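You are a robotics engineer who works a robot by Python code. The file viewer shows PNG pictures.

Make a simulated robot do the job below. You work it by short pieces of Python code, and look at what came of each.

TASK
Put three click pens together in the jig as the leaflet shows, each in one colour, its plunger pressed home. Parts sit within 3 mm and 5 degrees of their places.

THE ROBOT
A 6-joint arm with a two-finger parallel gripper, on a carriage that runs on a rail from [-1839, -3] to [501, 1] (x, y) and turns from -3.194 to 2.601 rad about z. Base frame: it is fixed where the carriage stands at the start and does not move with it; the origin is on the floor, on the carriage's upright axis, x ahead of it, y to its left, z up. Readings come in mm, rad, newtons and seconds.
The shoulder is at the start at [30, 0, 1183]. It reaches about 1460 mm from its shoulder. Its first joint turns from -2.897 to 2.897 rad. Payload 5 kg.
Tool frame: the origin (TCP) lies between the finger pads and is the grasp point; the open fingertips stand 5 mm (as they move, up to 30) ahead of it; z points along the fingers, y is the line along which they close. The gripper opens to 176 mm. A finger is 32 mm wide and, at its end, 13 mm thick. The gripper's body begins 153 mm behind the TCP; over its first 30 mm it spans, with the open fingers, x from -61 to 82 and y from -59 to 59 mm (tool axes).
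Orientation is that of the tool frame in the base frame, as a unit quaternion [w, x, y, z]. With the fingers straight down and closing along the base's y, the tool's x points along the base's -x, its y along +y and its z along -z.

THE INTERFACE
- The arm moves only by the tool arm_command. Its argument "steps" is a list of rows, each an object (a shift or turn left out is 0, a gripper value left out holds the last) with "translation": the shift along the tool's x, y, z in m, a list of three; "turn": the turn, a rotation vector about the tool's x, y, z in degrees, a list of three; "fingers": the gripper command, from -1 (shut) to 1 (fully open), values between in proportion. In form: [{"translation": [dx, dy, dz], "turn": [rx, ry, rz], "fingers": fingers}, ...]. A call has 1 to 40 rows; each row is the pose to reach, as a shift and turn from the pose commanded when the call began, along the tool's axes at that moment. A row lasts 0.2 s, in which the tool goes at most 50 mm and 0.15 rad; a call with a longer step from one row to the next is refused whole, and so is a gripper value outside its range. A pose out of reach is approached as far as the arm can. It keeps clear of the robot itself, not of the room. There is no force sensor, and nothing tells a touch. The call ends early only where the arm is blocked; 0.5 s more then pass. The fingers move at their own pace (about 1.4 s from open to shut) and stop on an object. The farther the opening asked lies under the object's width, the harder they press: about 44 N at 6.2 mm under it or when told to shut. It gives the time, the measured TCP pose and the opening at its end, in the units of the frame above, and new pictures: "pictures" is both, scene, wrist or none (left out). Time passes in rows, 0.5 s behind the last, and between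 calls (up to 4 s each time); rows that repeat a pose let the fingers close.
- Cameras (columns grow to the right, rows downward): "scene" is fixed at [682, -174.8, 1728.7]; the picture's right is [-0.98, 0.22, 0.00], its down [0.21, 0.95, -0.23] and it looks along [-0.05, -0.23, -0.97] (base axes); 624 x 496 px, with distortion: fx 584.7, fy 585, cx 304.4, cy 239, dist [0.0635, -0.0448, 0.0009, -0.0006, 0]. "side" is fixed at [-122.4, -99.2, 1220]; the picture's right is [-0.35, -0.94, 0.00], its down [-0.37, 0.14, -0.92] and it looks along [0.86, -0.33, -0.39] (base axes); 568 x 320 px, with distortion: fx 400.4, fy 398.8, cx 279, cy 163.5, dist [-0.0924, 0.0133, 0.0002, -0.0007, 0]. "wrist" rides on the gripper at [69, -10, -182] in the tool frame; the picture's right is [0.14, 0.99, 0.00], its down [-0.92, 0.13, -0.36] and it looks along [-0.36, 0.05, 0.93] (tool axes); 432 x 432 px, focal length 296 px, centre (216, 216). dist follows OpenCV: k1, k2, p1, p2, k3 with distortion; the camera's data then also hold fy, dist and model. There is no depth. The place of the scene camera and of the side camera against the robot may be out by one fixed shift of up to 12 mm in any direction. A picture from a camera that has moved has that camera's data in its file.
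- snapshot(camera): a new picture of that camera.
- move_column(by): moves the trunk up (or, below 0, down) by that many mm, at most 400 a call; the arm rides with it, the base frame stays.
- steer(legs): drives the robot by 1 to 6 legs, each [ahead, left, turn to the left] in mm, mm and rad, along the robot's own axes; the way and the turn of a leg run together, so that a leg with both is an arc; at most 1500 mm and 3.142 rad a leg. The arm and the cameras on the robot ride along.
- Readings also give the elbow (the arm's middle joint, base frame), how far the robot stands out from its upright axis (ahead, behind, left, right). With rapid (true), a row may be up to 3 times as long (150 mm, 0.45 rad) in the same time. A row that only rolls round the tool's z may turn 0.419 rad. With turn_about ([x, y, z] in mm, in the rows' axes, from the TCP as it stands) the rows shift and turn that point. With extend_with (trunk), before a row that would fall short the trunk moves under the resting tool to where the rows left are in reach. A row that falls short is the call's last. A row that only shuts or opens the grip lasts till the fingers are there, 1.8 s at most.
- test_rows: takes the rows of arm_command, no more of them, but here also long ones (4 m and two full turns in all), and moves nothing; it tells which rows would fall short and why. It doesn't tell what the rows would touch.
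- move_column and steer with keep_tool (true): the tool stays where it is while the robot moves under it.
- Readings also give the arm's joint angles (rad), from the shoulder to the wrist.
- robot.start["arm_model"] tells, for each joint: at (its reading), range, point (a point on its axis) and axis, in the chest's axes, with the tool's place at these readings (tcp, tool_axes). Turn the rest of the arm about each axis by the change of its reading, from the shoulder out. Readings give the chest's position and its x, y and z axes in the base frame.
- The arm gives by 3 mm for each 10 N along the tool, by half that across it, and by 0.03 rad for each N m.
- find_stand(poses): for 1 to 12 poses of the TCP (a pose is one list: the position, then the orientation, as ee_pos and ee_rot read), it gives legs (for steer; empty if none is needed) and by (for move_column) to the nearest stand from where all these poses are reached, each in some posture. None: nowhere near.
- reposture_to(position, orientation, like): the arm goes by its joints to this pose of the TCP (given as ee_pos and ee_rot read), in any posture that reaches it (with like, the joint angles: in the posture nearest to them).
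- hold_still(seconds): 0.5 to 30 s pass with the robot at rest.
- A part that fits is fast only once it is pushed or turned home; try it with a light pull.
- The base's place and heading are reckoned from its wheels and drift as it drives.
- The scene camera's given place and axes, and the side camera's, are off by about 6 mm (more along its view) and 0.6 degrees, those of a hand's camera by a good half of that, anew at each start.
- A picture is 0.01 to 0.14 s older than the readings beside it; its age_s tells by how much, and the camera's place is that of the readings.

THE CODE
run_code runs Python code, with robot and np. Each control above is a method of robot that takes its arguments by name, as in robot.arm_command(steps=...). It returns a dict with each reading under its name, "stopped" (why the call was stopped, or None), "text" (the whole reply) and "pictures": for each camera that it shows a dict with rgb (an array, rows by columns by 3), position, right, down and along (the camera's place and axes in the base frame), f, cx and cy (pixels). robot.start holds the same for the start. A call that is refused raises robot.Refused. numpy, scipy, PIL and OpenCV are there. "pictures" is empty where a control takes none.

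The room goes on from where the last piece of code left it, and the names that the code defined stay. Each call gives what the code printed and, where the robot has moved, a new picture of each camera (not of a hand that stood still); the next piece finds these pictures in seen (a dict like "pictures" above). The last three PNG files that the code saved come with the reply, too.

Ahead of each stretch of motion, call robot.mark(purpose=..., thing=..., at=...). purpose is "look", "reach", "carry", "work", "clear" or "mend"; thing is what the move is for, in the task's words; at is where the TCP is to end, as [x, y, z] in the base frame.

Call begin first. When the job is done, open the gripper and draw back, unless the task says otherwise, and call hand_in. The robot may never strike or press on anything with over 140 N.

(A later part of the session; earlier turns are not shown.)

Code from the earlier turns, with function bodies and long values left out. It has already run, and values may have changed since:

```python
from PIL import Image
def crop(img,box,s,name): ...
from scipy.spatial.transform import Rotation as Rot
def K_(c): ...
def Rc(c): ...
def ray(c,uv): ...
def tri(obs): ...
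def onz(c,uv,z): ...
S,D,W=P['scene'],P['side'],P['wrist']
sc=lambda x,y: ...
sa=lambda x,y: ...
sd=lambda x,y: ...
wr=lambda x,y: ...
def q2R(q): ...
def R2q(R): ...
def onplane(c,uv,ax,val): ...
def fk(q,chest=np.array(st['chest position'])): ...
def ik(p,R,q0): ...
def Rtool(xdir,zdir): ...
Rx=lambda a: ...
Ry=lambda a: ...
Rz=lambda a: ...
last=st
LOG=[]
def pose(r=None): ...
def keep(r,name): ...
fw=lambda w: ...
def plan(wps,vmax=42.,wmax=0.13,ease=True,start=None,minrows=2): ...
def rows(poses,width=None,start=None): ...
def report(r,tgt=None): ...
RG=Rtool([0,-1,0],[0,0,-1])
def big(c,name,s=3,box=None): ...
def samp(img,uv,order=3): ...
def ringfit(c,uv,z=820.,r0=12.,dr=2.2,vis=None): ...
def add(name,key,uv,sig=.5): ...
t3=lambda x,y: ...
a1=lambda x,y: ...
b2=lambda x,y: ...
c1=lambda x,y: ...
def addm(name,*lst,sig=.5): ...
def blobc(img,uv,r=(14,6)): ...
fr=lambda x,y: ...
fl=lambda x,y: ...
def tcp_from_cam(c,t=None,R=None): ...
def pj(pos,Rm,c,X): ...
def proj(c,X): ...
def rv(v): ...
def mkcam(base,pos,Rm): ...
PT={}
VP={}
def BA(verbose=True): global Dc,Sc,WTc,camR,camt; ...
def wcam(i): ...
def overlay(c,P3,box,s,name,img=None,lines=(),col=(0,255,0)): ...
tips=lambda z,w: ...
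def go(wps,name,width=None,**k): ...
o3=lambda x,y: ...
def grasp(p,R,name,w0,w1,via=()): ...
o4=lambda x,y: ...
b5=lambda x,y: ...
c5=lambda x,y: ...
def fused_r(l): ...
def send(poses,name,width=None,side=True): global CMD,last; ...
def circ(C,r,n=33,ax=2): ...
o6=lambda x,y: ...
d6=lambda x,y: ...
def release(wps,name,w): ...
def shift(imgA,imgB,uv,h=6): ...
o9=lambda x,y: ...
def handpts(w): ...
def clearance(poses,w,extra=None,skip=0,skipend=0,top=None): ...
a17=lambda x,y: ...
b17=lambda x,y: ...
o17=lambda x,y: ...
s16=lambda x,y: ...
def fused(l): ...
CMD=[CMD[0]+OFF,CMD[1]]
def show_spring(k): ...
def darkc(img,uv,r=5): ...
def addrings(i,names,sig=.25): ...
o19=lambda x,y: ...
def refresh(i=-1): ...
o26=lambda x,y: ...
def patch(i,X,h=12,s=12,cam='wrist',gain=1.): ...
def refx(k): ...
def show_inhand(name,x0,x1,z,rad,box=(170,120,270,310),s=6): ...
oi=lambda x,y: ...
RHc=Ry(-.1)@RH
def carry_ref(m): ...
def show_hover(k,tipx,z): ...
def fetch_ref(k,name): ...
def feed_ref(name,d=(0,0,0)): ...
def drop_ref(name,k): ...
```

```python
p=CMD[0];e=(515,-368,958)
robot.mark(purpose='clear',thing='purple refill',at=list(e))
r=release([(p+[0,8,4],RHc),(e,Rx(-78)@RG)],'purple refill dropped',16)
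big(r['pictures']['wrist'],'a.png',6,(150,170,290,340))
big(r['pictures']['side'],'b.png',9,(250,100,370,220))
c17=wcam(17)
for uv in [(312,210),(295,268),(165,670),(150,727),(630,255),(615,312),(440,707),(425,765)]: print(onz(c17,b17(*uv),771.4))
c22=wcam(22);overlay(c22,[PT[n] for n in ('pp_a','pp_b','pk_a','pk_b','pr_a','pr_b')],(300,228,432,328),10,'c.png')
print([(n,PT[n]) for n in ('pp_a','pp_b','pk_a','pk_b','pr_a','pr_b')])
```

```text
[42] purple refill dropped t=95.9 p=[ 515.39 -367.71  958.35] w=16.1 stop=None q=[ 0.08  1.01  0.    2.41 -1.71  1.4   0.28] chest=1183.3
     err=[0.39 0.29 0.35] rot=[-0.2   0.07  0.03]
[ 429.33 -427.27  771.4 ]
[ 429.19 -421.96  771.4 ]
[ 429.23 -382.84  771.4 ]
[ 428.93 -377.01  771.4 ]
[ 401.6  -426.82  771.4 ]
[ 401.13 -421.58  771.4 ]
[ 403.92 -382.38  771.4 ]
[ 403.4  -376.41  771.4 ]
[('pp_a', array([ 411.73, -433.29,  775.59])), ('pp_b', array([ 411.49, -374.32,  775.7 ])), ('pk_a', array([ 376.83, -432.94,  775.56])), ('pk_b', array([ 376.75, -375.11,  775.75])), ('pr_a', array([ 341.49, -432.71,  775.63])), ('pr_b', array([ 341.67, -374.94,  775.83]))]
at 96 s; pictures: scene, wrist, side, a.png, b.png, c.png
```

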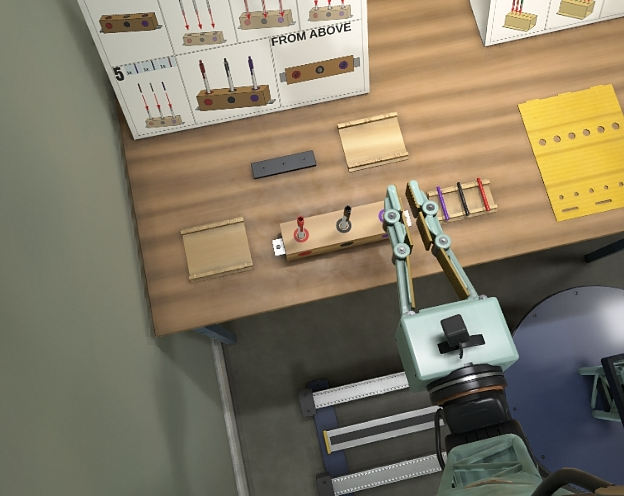

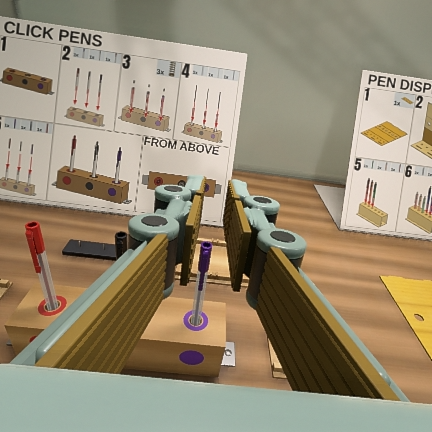

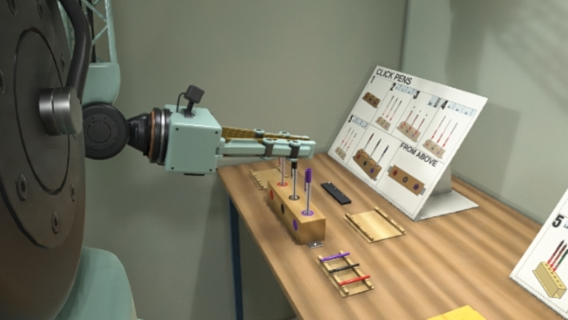

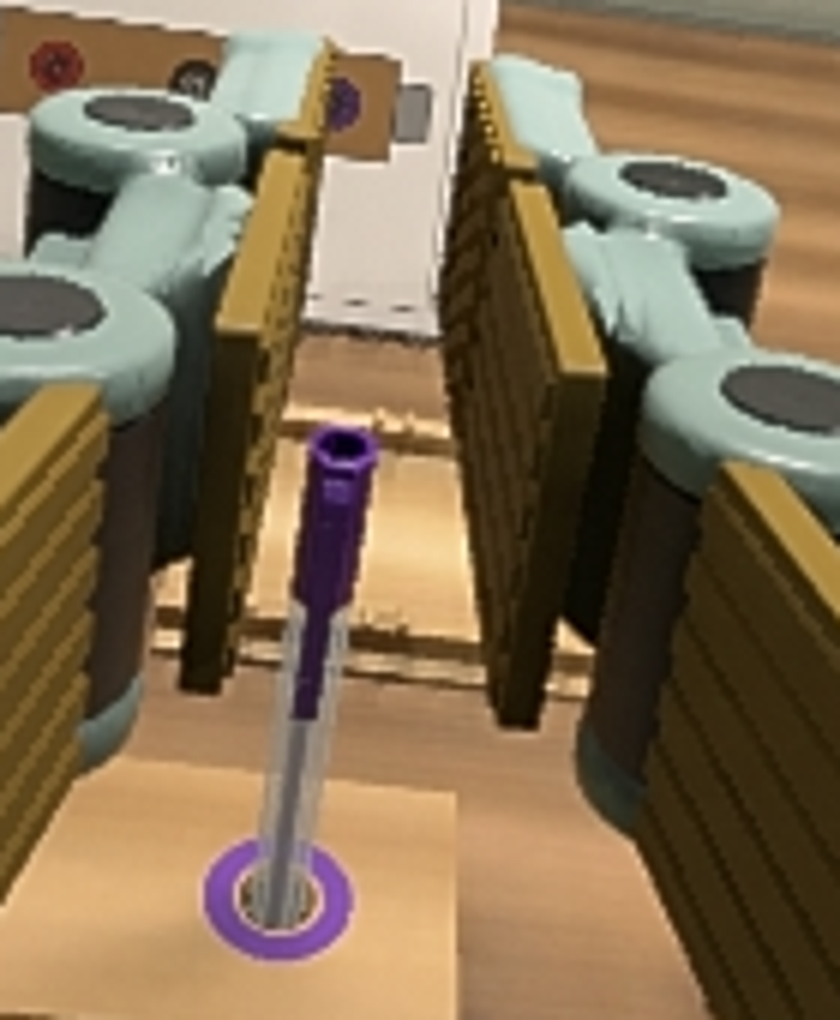

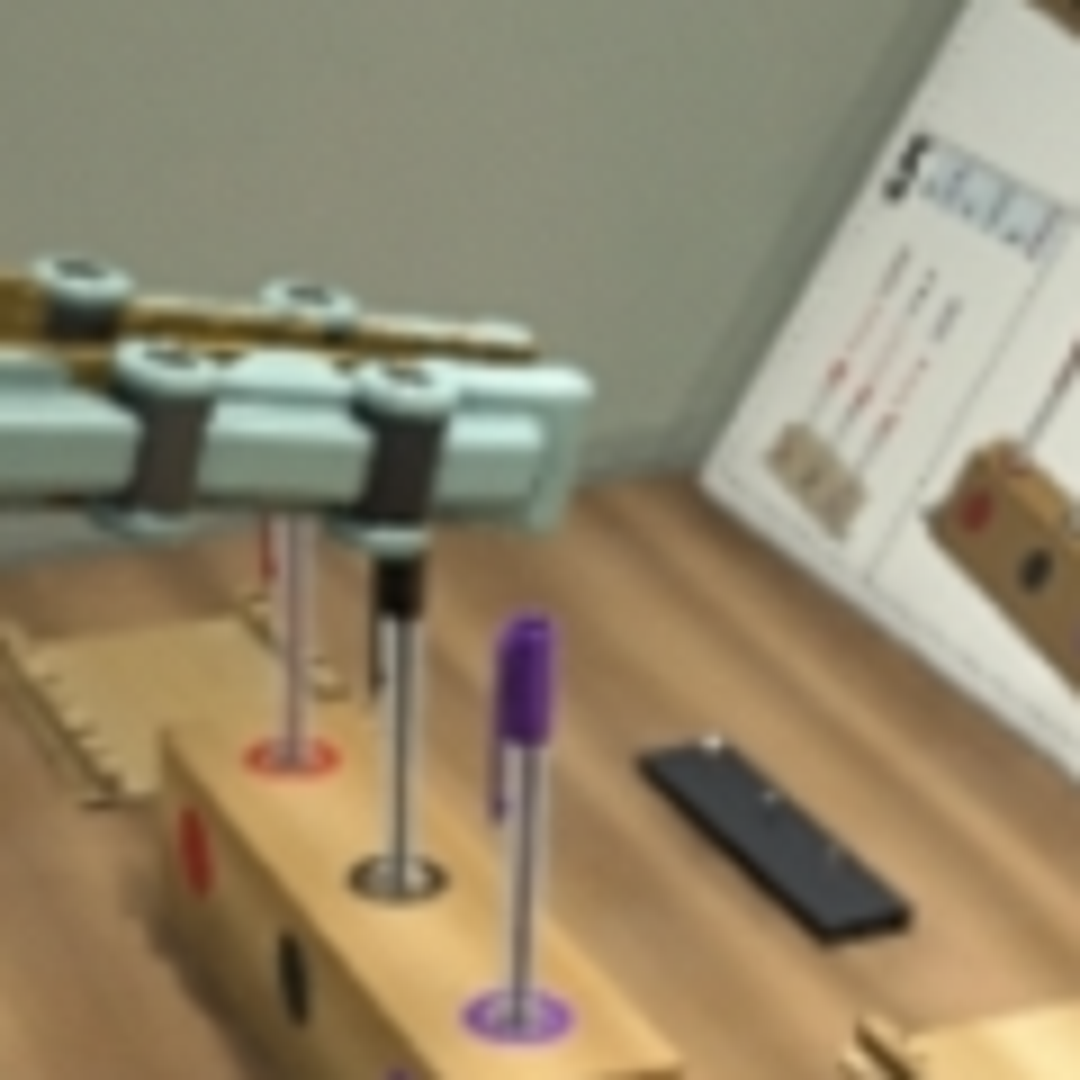

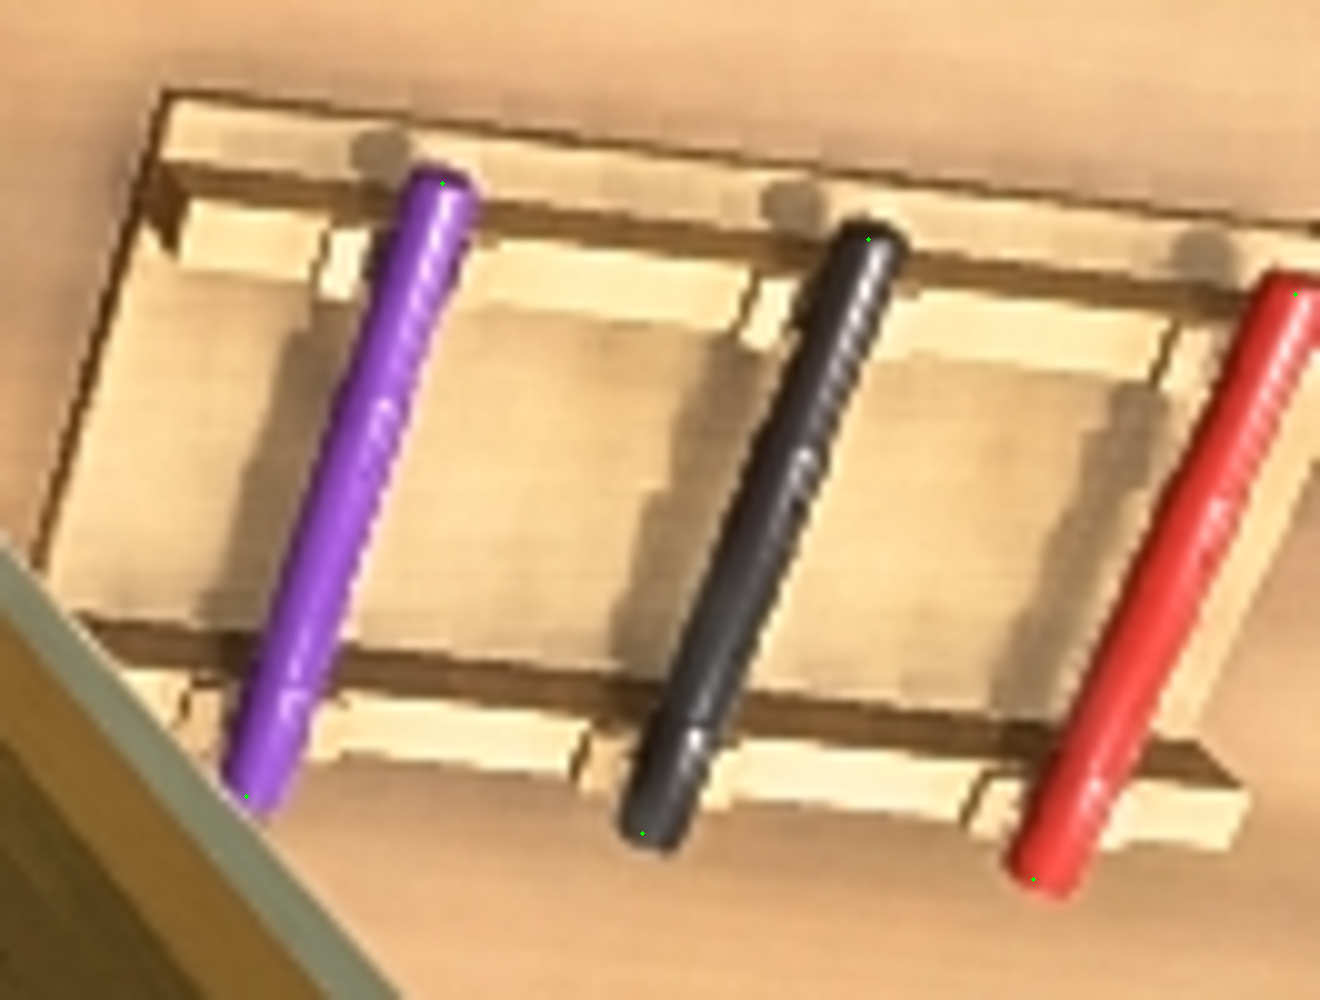

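```python
A=10.;RP=Rx(A)@RG;RI=Rx(-90)@RP
def pl_grasp(k):
    a,b=PT['p'+k+'_a'],PT['p'+k+'_b']
    return np.array([(a[0]+b[0])/2,-402.5,770.2])-RP@[0,0,27.5]
def jpath(poses,q=None):
    q=np.array(last['joint angles']) if q is None else q;out=[]
    for p,R in poses:
        q,c=ik(p,R,q);out.append(q)
    return np.array(out)
def to_plunger(k):
    g=pl_grasp(k);p=CMD[0]
    return [((max(p[0]-25,505),-405,975),Rx(-42)@RG),((470,-425,955),Rx(-8)@RG),((g[0]+6,g[1]-7,870),RP),(g-RP@[0,0,28],RP)],g
via,g=to_plunger('p');pl=plan(via+[(g,RP)],start=CMD)
print(g,len(pl),clearance(pl,18));print(jpath(pl)[:,[0,1,3,4,5,6]]);print(robot.test_rows(steps=rows(pl,start=CMD))['text'])
via,g=to_plunger('r');pl=plan(via+[(g,RP)],start=CMD);print(jpath(pl)[:,[0,1,3,4,5,6]])
```

```text
[ 411.61 -407.28  797.28] 16 {'p': (28.7, 0), 'k': (50.4, 0), 'r': (105.4, 0), 'jig': (34.4, 15), 'table': (6.9, 15), 'leaflet': (178.7, 15)}
[[ 0.11  0.96  2.42 -1.74  1.33  0.25]
 [ 0.15  0.88  2.44 -1.78  1.22  0.19]
 [ 0.2   0.8   2.45 -1.82  1.09  0.11]
 [ 0.26  0.72  2.44 -1.84  0.94  0.02]
 [ 0.33  0.65  2.43 -1.84  0.79 -0.08]
 [ 0.39  0.6   2.4  -1.8   0.64 -0.21]
 [ 0.47  0.57  2.37 -1.7   0.49 -0.39]
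 [ 0.54  0.55  2.33 -1.49  0.37 -0.67]
 [ 0.62  0.54  2.29 -1.1   0.28 -1.13]
 [ 0.69  0.55  2.25 -0.54  0.26 -1.74]
 [ 0.76  0.58  2.22 -0.12  0.31 -2.22]
 [ 0.83  0.63  2.2   0.15  0.37 -2.54]
 [ 0.88  0.7   2.19  0.28  0.4  -2.72]
 [ 0.89  0.76  2.2   0.34  0.33 -2.79]
 [ 0.89  0.81  2.21  0.4   0.29 -2.85]
 [ 0.88  0.83  2.21  0.44  0.26 -2.89]]
every row is in reach
[[ 0.11  0.96  2.42 -1.74  1.33  0.25]
 [ 0.15  0.88  2.44 -1.78  1.22  0.19]
 [ 0.2   0.8   2.45 -1.82  1.09  0.11]
 [ 0.26  0.72  2.44 -1.84  0.95  0.03]
 [ 0.32  0.66  2.43 -1.84  0.8  -0.08]
 [ 0.39  0.6   2.4  -1.8   0.65 -0.21]
 [ 0.46  0.57  2.37 -1.7   0.5  -0.39]
 [ 0.54  0.55  2.33 -1.5   0.37 -0.66]
 [ 0.61  0.54  2.29 -1.12  0.28 -1.11]
 [ 0.69  0.55  2.25 -0.57  0.26 -1.71]
 [ 0.77  0.57  2.24 -0.14  0.3  -2.21]
 [ 0.85  0.59  2.25  0.09  0.34 -2.5 ]
 [ 0.92  0.63  2.26  0.21  0.35 -2.69]
 [ 0.97  0.68  2.28  0.29  0.34 -2.83]
 [ 0.98  0.74  2.29  0.37  0.27 -2.92]
 [ 0.98  0.79  2.3   0.46  0.22 -3.01]
 [ 0.98  0.82  2.3   0.52  0.19 -3.07]]
at 96 s; pictures: scene, wrist, side
```

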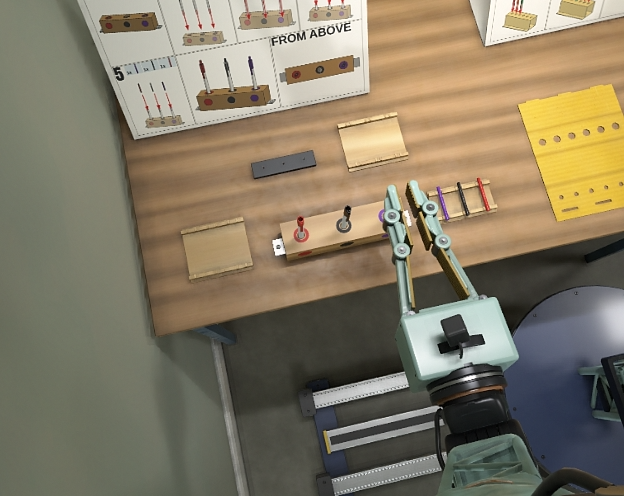

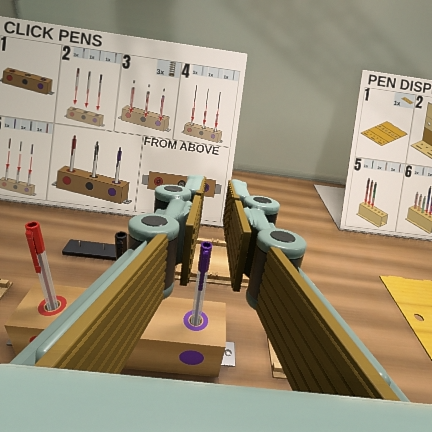

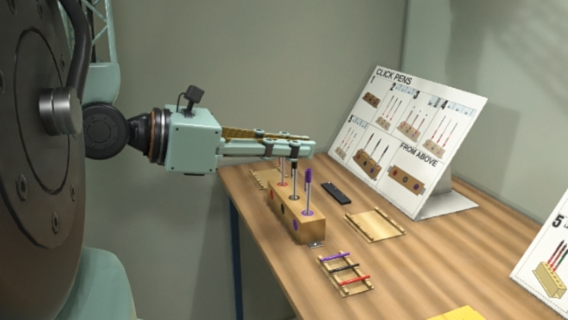

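```python
RP=Ry(10)@RG;RI=Rx(-90)@RP;PZ=22.3
def pl_grasp(k):
    a,b=PT['p'+k+'_a'],PT['p'+k+'_b']
    return np.array([(a[0]+b[0])/2,-403.2,775.7])-RP@[0,0,PZ]
def to_plunger(k):
    g=pl_grasp(k);p=CMD[0]
    return [((max((p[0]+480)/2,495),-395,970),Rx(-45)@RP),((g[0]+40,-408,905),Rx(-10)@RP),(g-RP@[0,0,32],RP)],g
for k in 'pr':
    via,g=to_plunger(k);pl=plan(via+[(g,RP)],start=CMD)
    print(g,len(pl),clearance(pl,16));print(jpath(pl)[:,[0,1,3,4,5,6]]);print(robot.test_rows(steps=rows(pl,start=CMD))['text'])
```

```text
[ 415.48 -403.2   797.66] 14 {'p': (8.9, 9), 'k': (51.0, 0), 'r': (106.4, 0), 'jig': (27.8, 13), 'table': (6.3, 13), 'leaflet': (193.3, 13)}
[[ 0.1   0.96  2.41 -1.71  1.33  0.22]
 [ 0.13  0.89  2.39 -1.68  1.22  0.12]
 [ 0.17  0.82  2.37 -1.64  1.09 -0.01]
 [ 0.22  0.75  2.35 -1.59  0.97 -0.15]
 [ 0.28  0.7   2.33 -1.52  0.85 -0.3 ]
 [ 0.34  0.65  2.32 -1.45  0.73 -0.46]
 [ 0.4   0.62  2.3  -1.34  0.62 -0.65]
 [ 0.47  0.61  2.27 -1.2   0.52 -0.87]
 [ 0.54  0.62  2.25 -1.    0.44 -1.14]
 [ 0.61  0.65  2.23 -0.74  0.39 -1.46]
 [ 0.68  0.7   2.21 -0.5   0.36 -1.77]
 [ 0.73  0.76  2.21 -0.38  0.32 -1.92]
 [ 0.74  0.8   2.21 -0.44  0.28 -1.88]
 [ 0.74  0.83  2.21 -0.48  0.26 -1.84]]
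every row is in reach
[ 345.45 -403.2   797.66] 14 {'p': (26.9, 6), 'k': (50.9, 0), 'r': (106.3, 0), 'jig': (95.0, 11), 'table': (6.3, 13), 'leaflet': (193.3, 13)}
[[ 0.1   0.96  2.41 -1.7   1.33  0.22]
 [ 0.13  0.89  2.39 -1.68  1.22  0.12]
 [ 0.17  0.82  2.37 -1.64  1.09 -0.01]
 [ 0.22  0.75  2.35 -1.59  0.97 -0.15]
 [ 0.28  0.7   2.33 -1.52  0.85 -0.3 ]
 [ 0.34  0.65  2.32 -1.45  0.73 -0.46]
 [ 0.41  0.62  2.33 -1.39  0.62 -0.61]
 [ 0.5   0.6   2.34 -1.3   0.5  -0.78]
 [ 0.59  0.6   2.34 -1.17  0.4  -1.  ]
 [ 0.69  0.62  2.34 -0.96  0.33 -1.3 ]
 [ 0.76  0.67  2.33 -0.7   0.28 -1.64]
 [ 0.81  0.74  2.32 -0.58  0.24 -1.81]
 [ 0.82  0.79  2.32 -0.71  0.2  -1.68]
 [ 0.82  0.82  2.32 -0.81  0.18 -1.59]]
every row is in reach
at 96 s; pictures: scene, wrist, side
```

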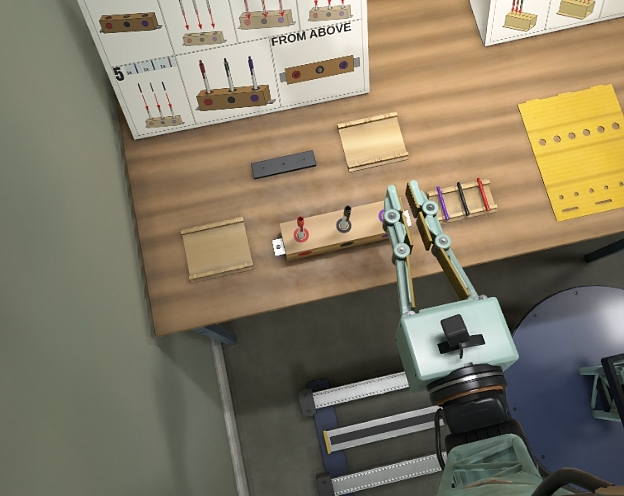

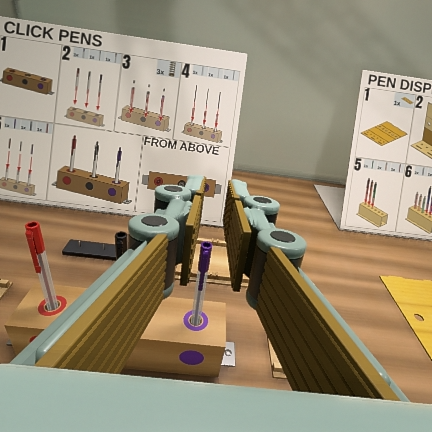

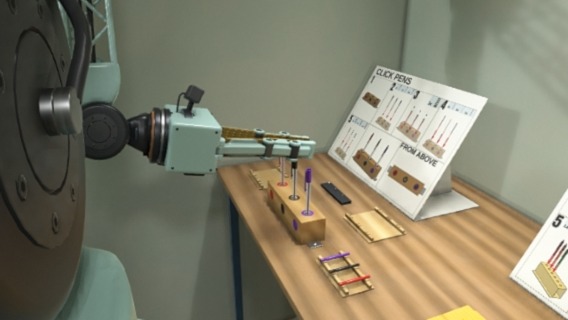

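```python
def to_plunger(k):
    g=pl_grasp(k);p=CMD[0]
    return [((max((p[0]+450)/2,480),-395,975),Rx(-45)@RP),((g[0]+20,-406,905),Rx(-10)@RP),(g-RP@[0,0,28],RP)],g
via,g=to_plunger('p');pl=plan(via,start=CMD);cl=clearance(pl,16);print(cl,jpath(pl)[:,3].max());assert cl['p'][0]>18
robot.mark(purpose='reach',thing='purple plunger',at=g.tolist())
r=send(pl,'above purple plunger',16)
i=len(LOG)-1;c=wcam(i)
overlay(c,[PT[n] for n in ('pp_a','pp_b','pk_a','pk_b','pr_a','pr_b')],(165,135,335,255),8,'a.png')
big(r['pictures']['wrist'],'b.png',3)
```

```text
{'p': (29.0, 0), 'k': (51.4, 0), 'r': (107.0, 0), 'jig': (28.0, 12), 'table': (33.8, 12), 'leaflet': (205.7, 12)} 2.4108677764221063
[43] above purple plunger t=99.2 p=[ 420.99 -401.7   824.68] w=16.1 stop=None q=[ 0.73  0.78  0.    2.21 -0.42  0.3  -1.89] chest=1183.3
     err=[ 0.65  1.5  -0.55] rot=[-0.12  0.33  0.23]
at 99 s; pictures: scene, wrist, side, a.png, b.png
```

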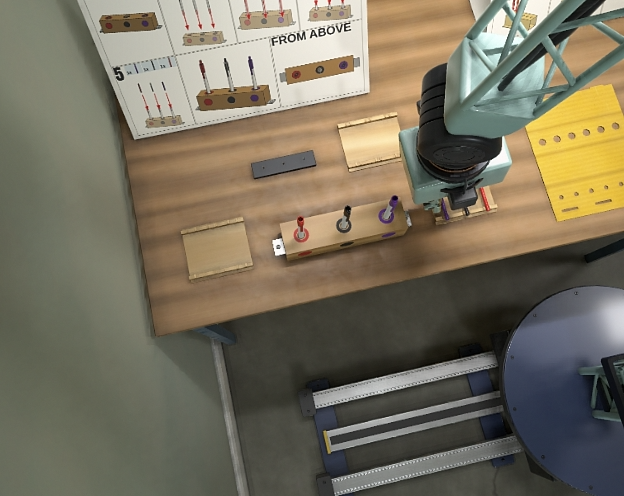

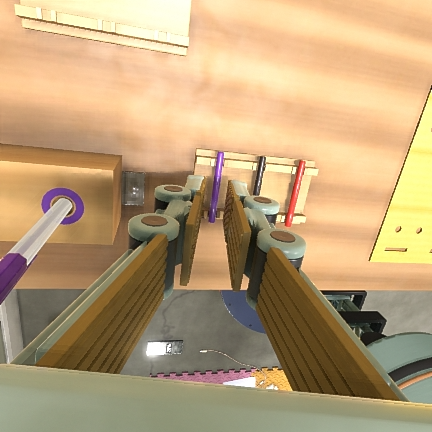

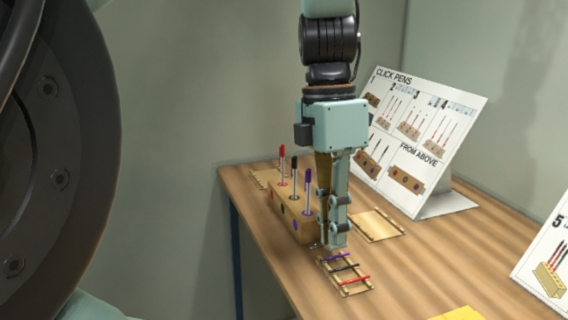

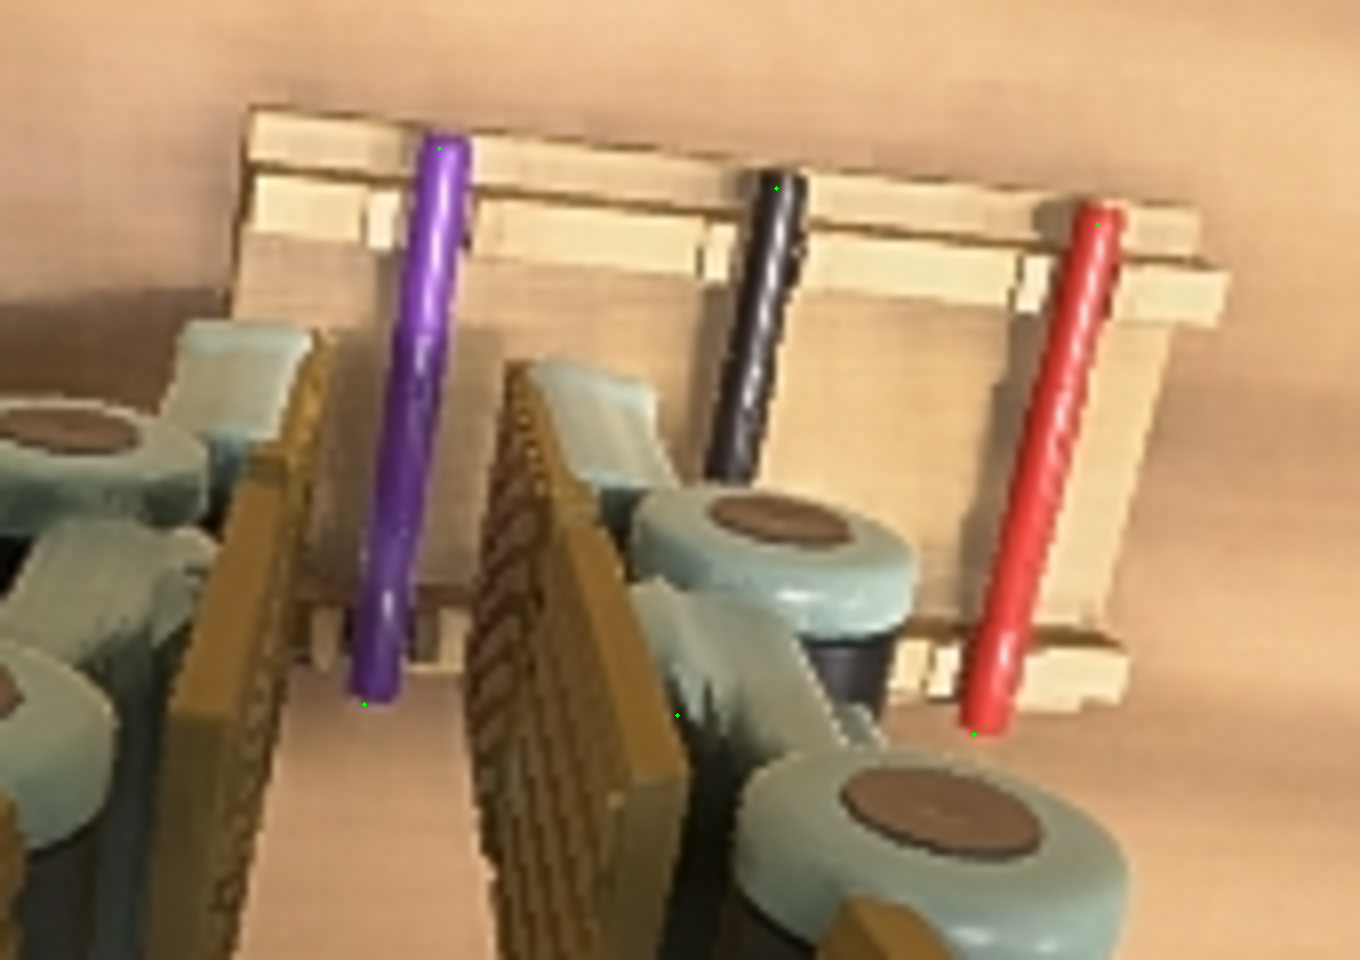

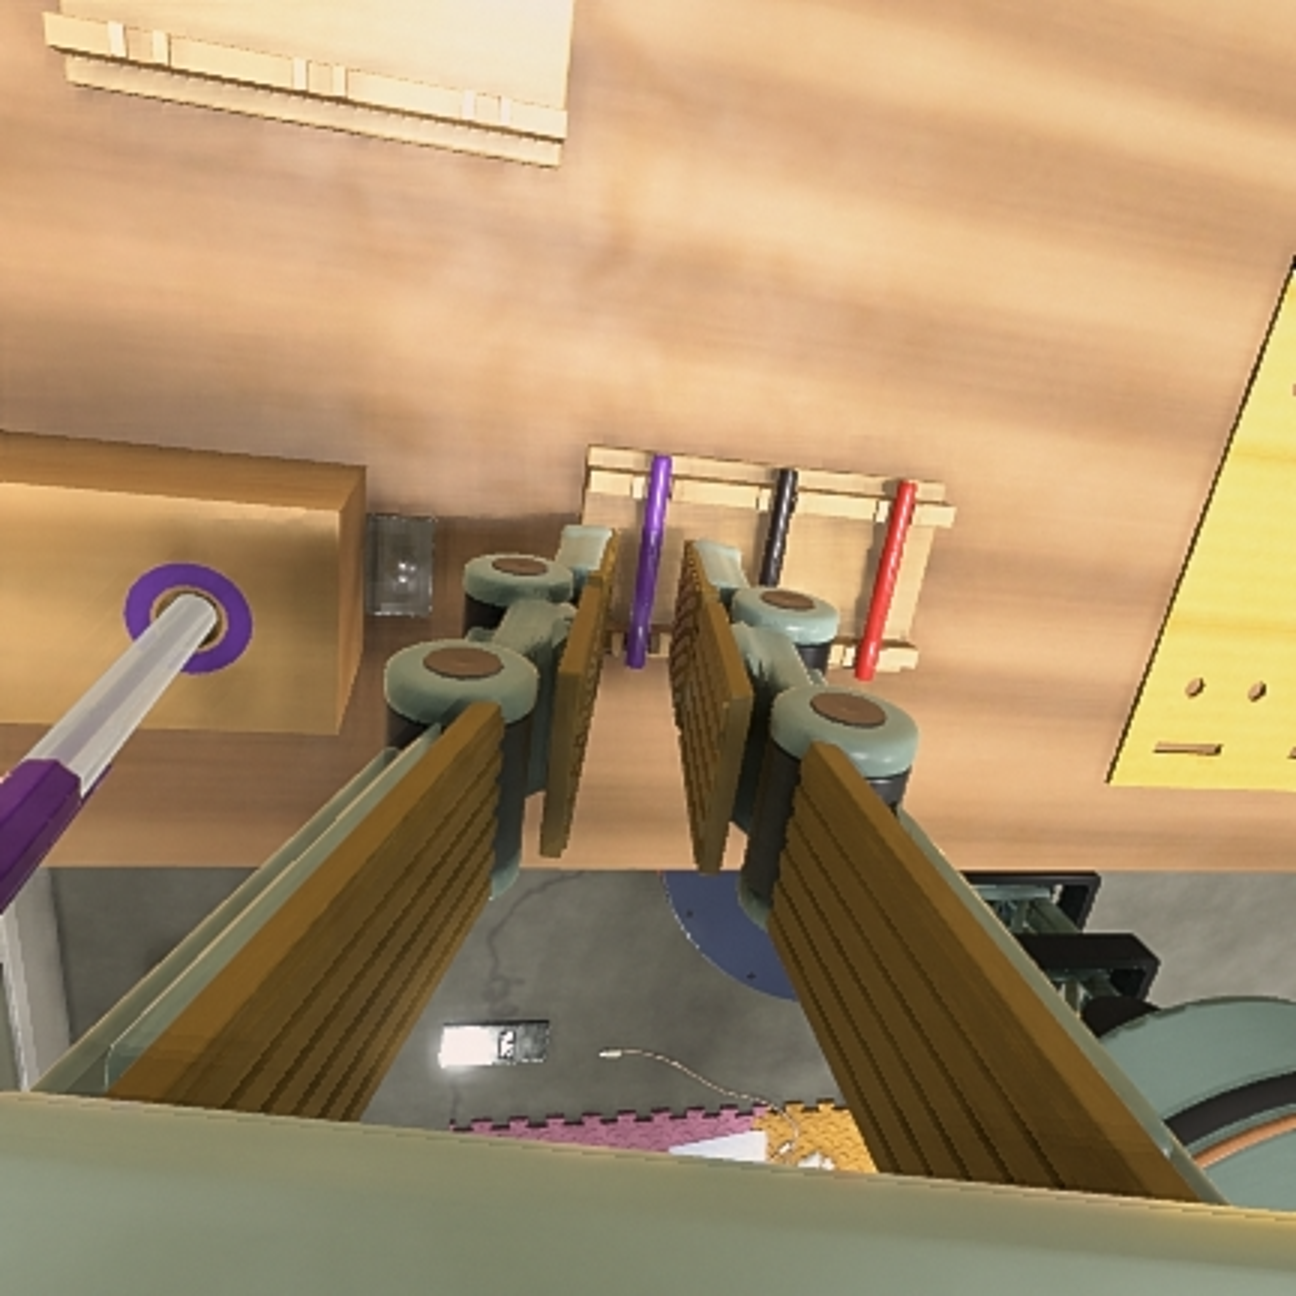

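```python
o43=lambda x,y:(165+x/8-.5,135+y/8-.5); o22=lambda x,y:(300+x/10-.5,228+y/10-.5)
addrings(43,['hp'],.3);addrings(22,['hp'],.3)
for n,uv,s in [('pp_a',o43(447,139),.4),('pp_b',o43(373,694),.4),('pk_a',o43(783,177),.4),('pr_a',o43(1103,210),.4),('pr_b',o43(983,728),.4),('j_br',t3(341,511),.4),('j_fr',t3(338,735),.4)]: add(n,43,uv,s)
for n,uv,s in [('pp_a',o22(445,178),.5),('pk_a',o22(872,233),.5),('pk_b',o22(650,840),.5),('pr_b',o22(1041,884),.5)]: add(n,22,uv,s)
addm('rail_f',(43,o43(252,230)),(22,o22(174,264)),(17,b17(295,268)));addm('rail_n',(43,o43(1131,654)),(22,o22(1251,793)))
BA(0)
print([(n,PT[n]) for n in ('pp_a','pp_b','pk_a','pk_b','pr_a','pr_b','rail_f','rail_n','mp','mk','mr')]);print(VP[43][0]-CMD[0],np.degrees(Rot.from_matrix(VP[43][1]@CMD[1].T).as_rotvec()))
c=wcam(43);print(onz(c,o43(1215,326),PT['rail_f'][2]))
```

```text
43 hp [ 1.32 -1.47] 12.39 0.44
22 hp [-0.01 -0.05] 12.43 0.46
cost 95.4 n 458 wrist [-2.06  1.02  1.07 -0.3  -0.02 -0.65] [0.34 0.22 0.25 0.11 0.07 0.06] 
scene [13.5  -1.81 -9.46  0.4   0.34 -0.2 ] side [ 8.84 -1.28 -2.24  0.24  0.57  0.08] 
extra [ 17.35  28.89 -16.17  17.38  30.46 -66.25  15.91  88.79   3.74  16.1   90.64 -35.36]
[('pp_a', array([ 411.64, -433.6 ,  775.54])), ('pp_b', array([ 411.32, -374.66,  775.66])), ('pk_a', array([ 376.78, -433.36,  775.5 ])), ('pk_b', array([ 376.49, -375.24,  775.78])), ('pr_a', array([ 341.46, -433.36,  775.57])), ('pr_b', array([ 341.39, -375.08,  775.87])), ('rail_f', array([ 429.18, -422.05,  771.84])), ('rail_n', array([ 323.2 , -383.66,  771.95])), ('mp', array([ 516.61, -394.93,  908.75])), ('mk', array([ 586.08, -394.81,  908.68])), ('mr', array([ 656.05, -394.59,  908.78]))]
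[0.82 0.94 0.23] [-0.08  0.23  0.16]
[ 323.48 -421.96  771.84]
at 99 s; pictures: none, as the robot has not moved
```

```python
g=pl_grasp('p')+[-.5,-.2,0]
r=grasp(g,RP,'grip purple plunger',16,0.)
i=len(LOG)-1;addrings(i,['hp'],.3);c=wcam(i)
overlay(c,[PT[n] for n in ('pp_a','pp_b','pk_a','pk_b','pr_a','pr_b')],(165,135,345,265),8,'a.png')
```

```text
[44] grip purple plunger t=100.9 p=[ 415.7  -403.38  797.29] w=5.4 stop=None q=[ 0.74  0.83  0.    2.22 -0.5   0.26 -1.82] chest=1183.3
     err=[ 0.84  0.02 -0.37] rot=[-0.08  0.29  0.21]
44 hp [0.38 0.24] 12.39 0.4
at 101 s; pictures: scene, wrist, side, a.png
```

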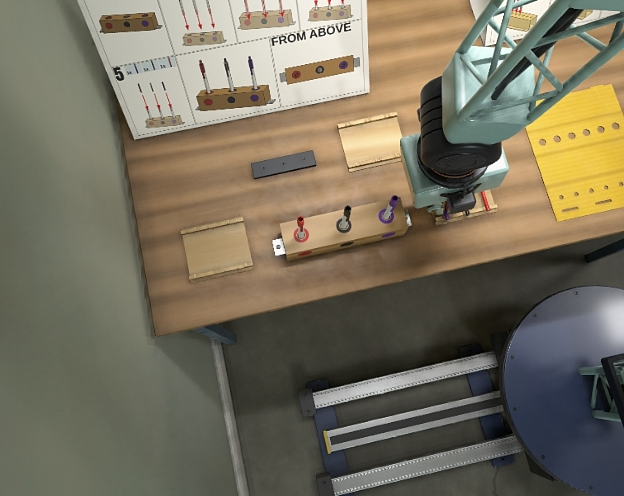

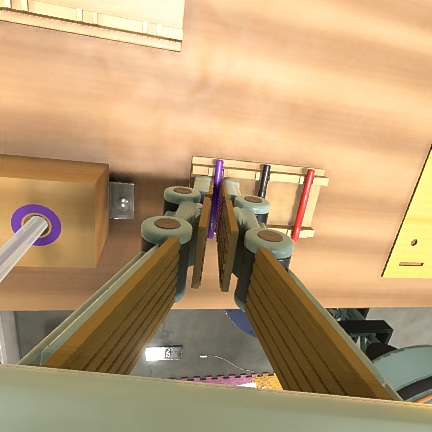

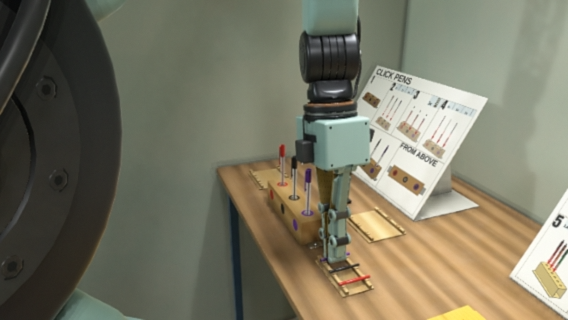

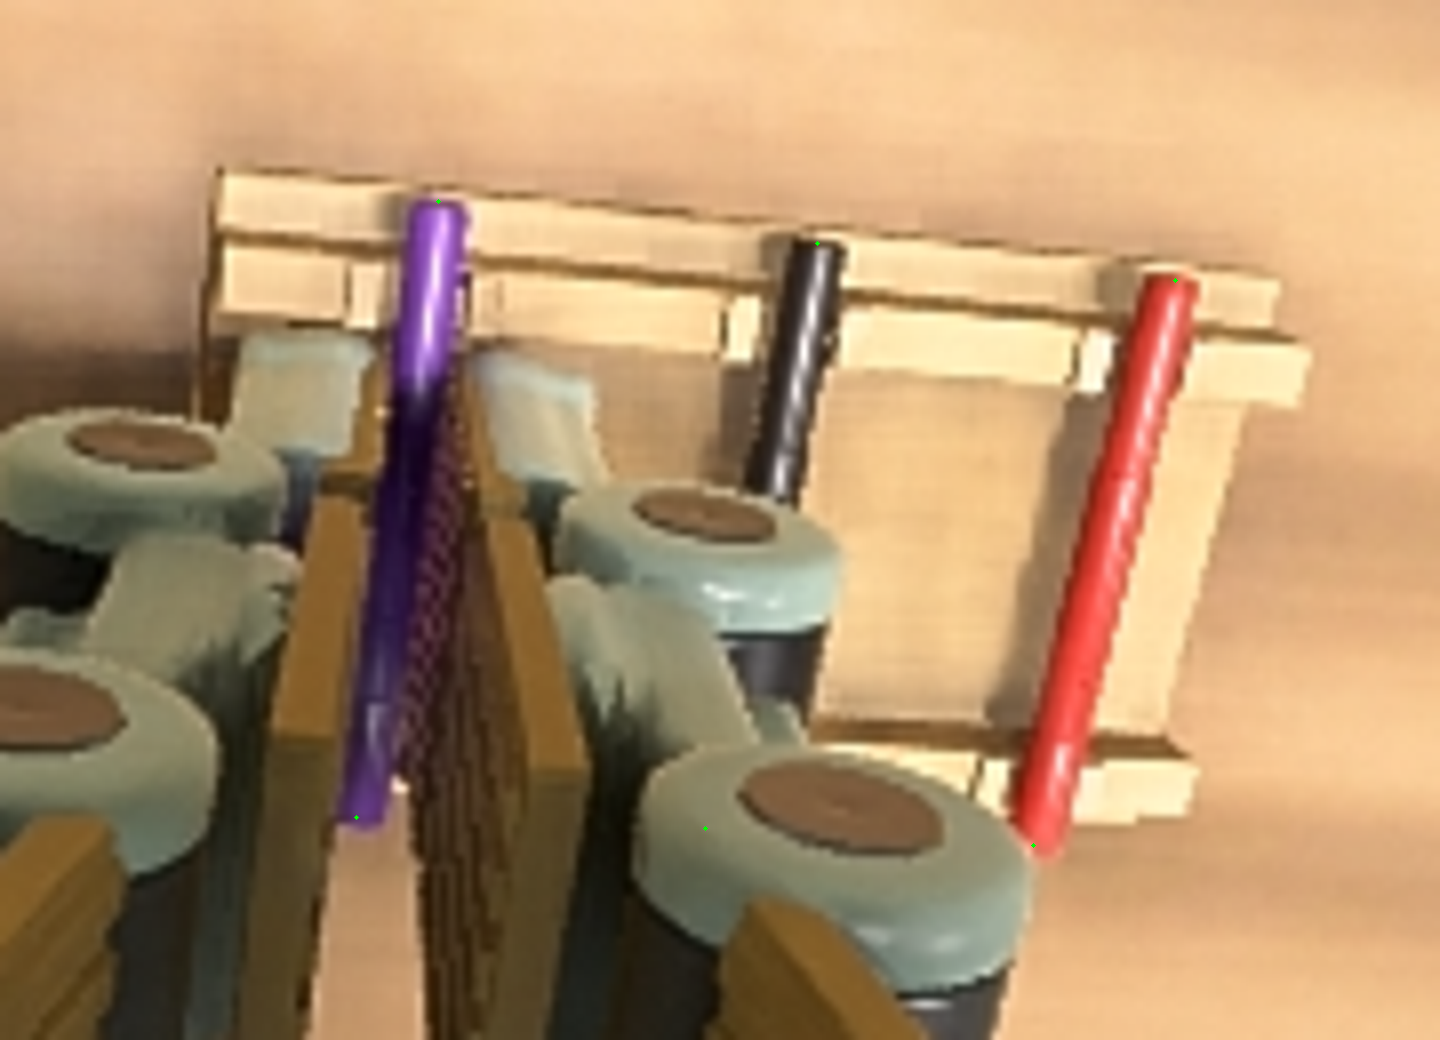

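```python
plg=np.array([[x,0,PZ] for x in np.arange(-29,31,3.)])
def hoverpose(k,h): return PT['m'+k]+[0,0,h+28.8]-RI@[0,0,PZ]
def carry_pl(k,d=(0,0,0)):
    g=CMD[0];h=hoverpose(k,3.5)+d
    return plan([(g-RP@[0,0,30],RP),((g[0]+22,-406,910),Rx(-10)@RP),((max((h[0]+440)/2,478),-392,978),Rx(-48)@RP),(h+[-3,0,24],Rx(-87)@RP)],start=CMD),h
def carry_pl(k,d=(0,0,0)):
    g=CMD[0];h=hoverpose(k,3.5)+d
    pl=plan([(g-RP@[0,0,30],RP),((g[0]+22,-406,910),Rx(-10)@RP),((max((h[0]+440)/2,478),-392,978),Rx(-48)@RP),(h+[0,0,18],RI)],start=CMD)
    return pl+[(h+[0,0,9],RI),(h+[0,0,3],RI),(h,RI)],h
pl,h=carry_pl('p');cl=clearance(pl,6,plg,skipend=3);print(h,len(pl),cl,jpath(pl)[:,3].max());assert cl['p'][0]>12
robot.mark(purpose='carry',thing='purple plunger',at=(h-[0,0,14]).tolist())
r=send(pl,'purple plunger over mouth')
def show_pl(k):
    i=len(LOG)-1;c=wcam(i);m=PT['m'+k];p,R=CMD;t=p+R@[-28.8,0,PZ];u=proj(c,m).astype(int)
    overlay(c,[m,t],(u[0]-25,u[1]-35,u[0]+25,u[1]+35),15,'a.png',lines=[circ(m,4.85),circ(t,3.1)])
    Dn=dict(Dc,rgb=LOG[i]['pics']['side']['rgb']);u=proj(Dn,m).astype(int)
    overlay(Dn,[m,t,p+R@[30,0,PZ]],(u[0]-20,u[1]-42,u[0]+20,u[1]+20),18,'b.png')
    Sn=dict(Sc,rgb=LOG[i]['pics']['scene']['rgb']);tp=p+R@[30,0,PZ];u=proj(Sn,tp).astype(int)
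    overlay(Sn,[tp],(u[0]-15,u[1]-12,u[0]+15,u[1]+18),22,'c.png',lines=[circ(tp,3.1)])
show_pl('p')
```

```text
[ 520.48 -372.97  941.05] 19 {'p': (21.5, 15), 'k': (43.4, 15), 'r': (102.3, 15), 'jig': (33.4, 0), 'table': (12.0, 0), 'leaflet': (188.4, 0)} 2.3719361656662645
[45] purple plunger over mouth t=105.1 p=[ 521.68 -372.99  941.59] w=5.4 stop=None q=[ 0.08  1.14  0.    2.22 -1.48  1.55  0.22] chest=1183.3
     err=[ 1.2  -0.01  0.54] rot=[ 0.17  0.03 -0.22]
at 105 s; pictures: scene, wrist, side, a.png, b.png, c.png
```

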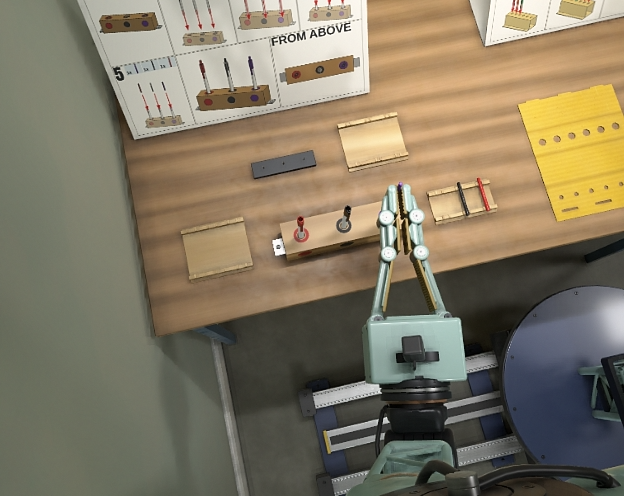

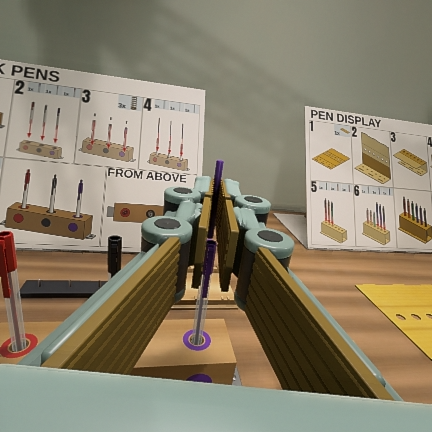

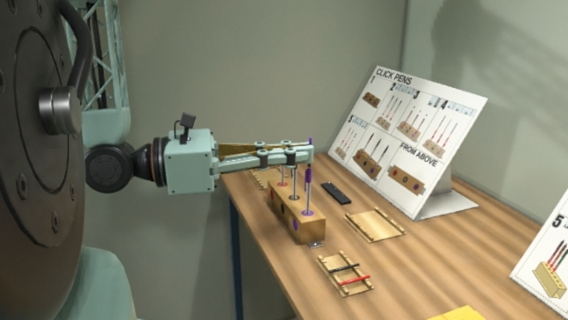

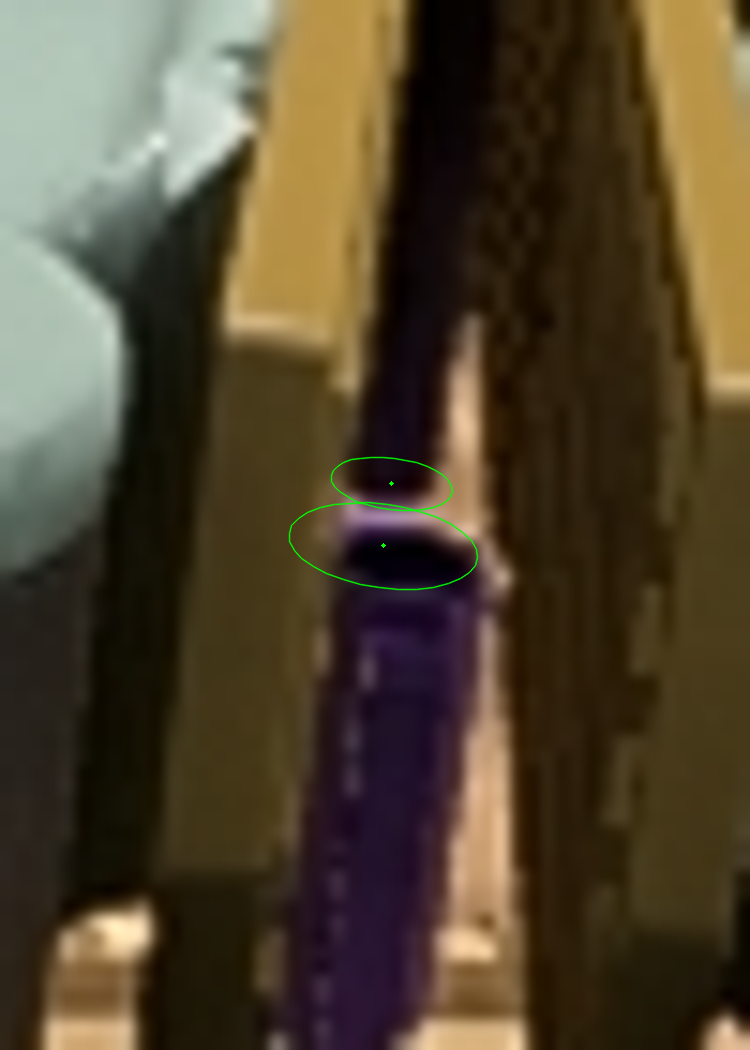

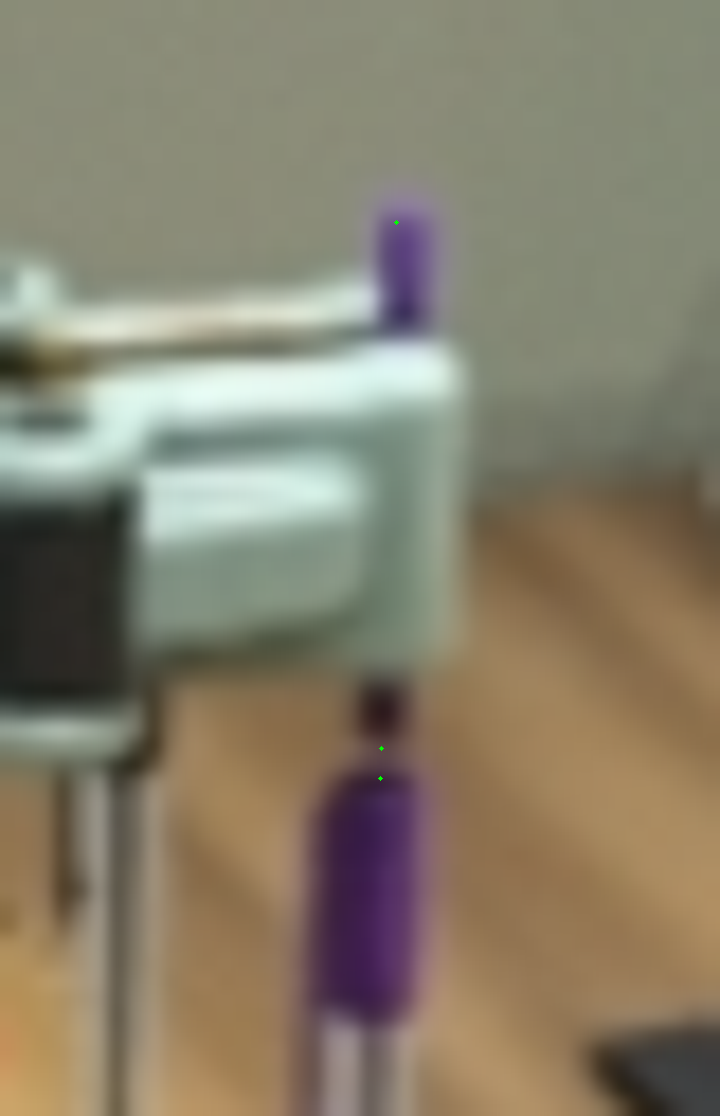

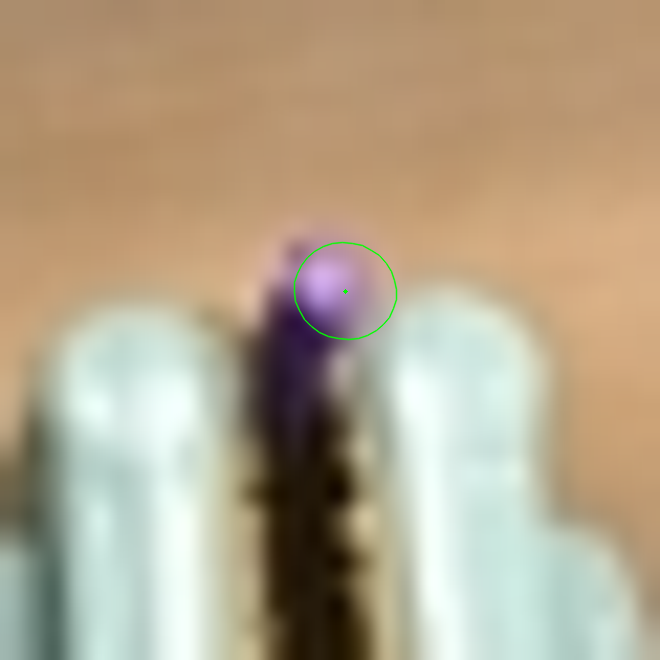

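```python
def lum(img): return img.astype(float)@np.array([.299,.587,.114])
def profile(c,P0,P1,half,n=81,m=12,pw=None):
    """mean luminance across the line P0-P1, in mm along the horizontal direction that is square to the view"""
    P0=np.array(P0,float);P1=np.array(P1,float);v=(P0+P1)/2-c['position'];e=np.cross(v,[0,0,1.]);e/=np.linalg.norm(e)
    s=np.linspace(-half,half,n);X=np.linspace(P0,P1,m)[:,None,:]+s[None,:,None]*e
    return s,lum(samp(c['rgb'],proj(c,X.reshape(-1,3)).reshape(m,n,2))).mean(0),e
def edges(s,I,lo,hi):
    g=np.gradient(I,s);out=[]
    for (a,b),sg in ((lo,-1),(hi,1)):
        k=np.where((s>=a)&(s<=b))[0];w=np.clip(sg*g[k]-.5*(sg*g[k]).max(),0,None);out.append((w*s[k]).sum()/(w.sum()+1e-9))
    return out
def measure_pl(k,i=None,verbose=True):
    i=len(LOG)-1 if i is None else i
    c=wcam(i);Dn=dict(Dc,rgb=LOG[i]['pics']['side']['rgb']);m=PT['m'+k];zt=LOG[i]['cmd'][0][2]
    at=lambda z:np.array([m[0],m[1],z])
    res={}
    for nm,cam,z0,z1,rad in [('W top',c,zt+21,zt+27,3.1),('W low',c,zt-26,zt-20,3.1),('W cap',c,m[2]-24,m[2]-5,4.85),('D top',Dn,zt+22,zt+28,3.1),('D low',Dn,zt-28,zt-24.5,3.1),('D cap',Dn,m[2]-22,m[2]-6,4.85)]:
        s,I,e=profile(cam,at(z0),at(z1),11);a,b=edges(s,I,(-rad-3,-rad+2.5),(rad-2.5,rad+3));res[nm]=(a,b)
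        print(nm,f'edges {a:.2f} {b:.2f} mid {(a+b)/2:.2f} width {b-a:.2f}',e)
    return res
addrings(45,['hp'],.25);BA(0);print(VP[45][0]-CMD[0],np.degrees(Rot.from_matrix(VP[45][1]@CMD[1].T).as_rotvec()))
res=measure_pl('p')
for i in (42,):
    Dn=dict(Dc,rgb=LOG[i]['pics']['side']['rgb']);m=PT['mp'];s,I,e=profile(Dn,m-[0,0,22],m-[0,0,6],11);print(edges(s,I,(-8,-2),(2,8)))
Image.fromarray(np.hstack([patch(45,PT['mp'],14,24,gain=2.),patch(45,PT['mp']+[0,0,2],10,34,'side',1.3)[:672,:672]])).save('a.png')
```

```text
45 hp [0.82 0.5 ] 12.26 0.14
cost 96.8 n 462 wrist [-2.04  1.    1.07 -0.29 -0.03 -0.67] [0.33 0.22 0.23 0.11 0.07 0.06] 
scene [13.57 -1.82 -9.33  0.41  0.33 -0.22] side [ 8.73 -1.12 -2.23  0.23  0.56  0.07] 
extra [ 17.32  28.91 -16.06  17.32  30.51 -66.08  15.91  88.79   3.75  16.11  90.66 -35.34]
[ 0.69 -0.24  0.25] [ 0.1   0.   -0.15]
W top edges -3.36 1.45 mid -0.95 width 4.82 [-0.98  0.22  0.  ]
W low edges -2.71 1.77 mid -0.47 width 4.48 [-0.98  0.22  0.  ]
W cap edges -2.67 5.23 mid 1.28 width 7.90 [-0.98  0.22  0.  ]
D top edges -1.62 3.06 mid 0.72 width 4.67 [-0.42 -0.91  0.  ]
D low edges -2.37 2.44 mid 0.03 width 4.81 [-0.42 -0.91  0.  ]
D cap edges -6.78 4.13 mid -1.33 width 10.91 [-0.42 -0.91  0.  ]
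[np.float64(-6.874504507697252), np.float64(4.093855413576159)]
at 105 s; pictures: a.png
```

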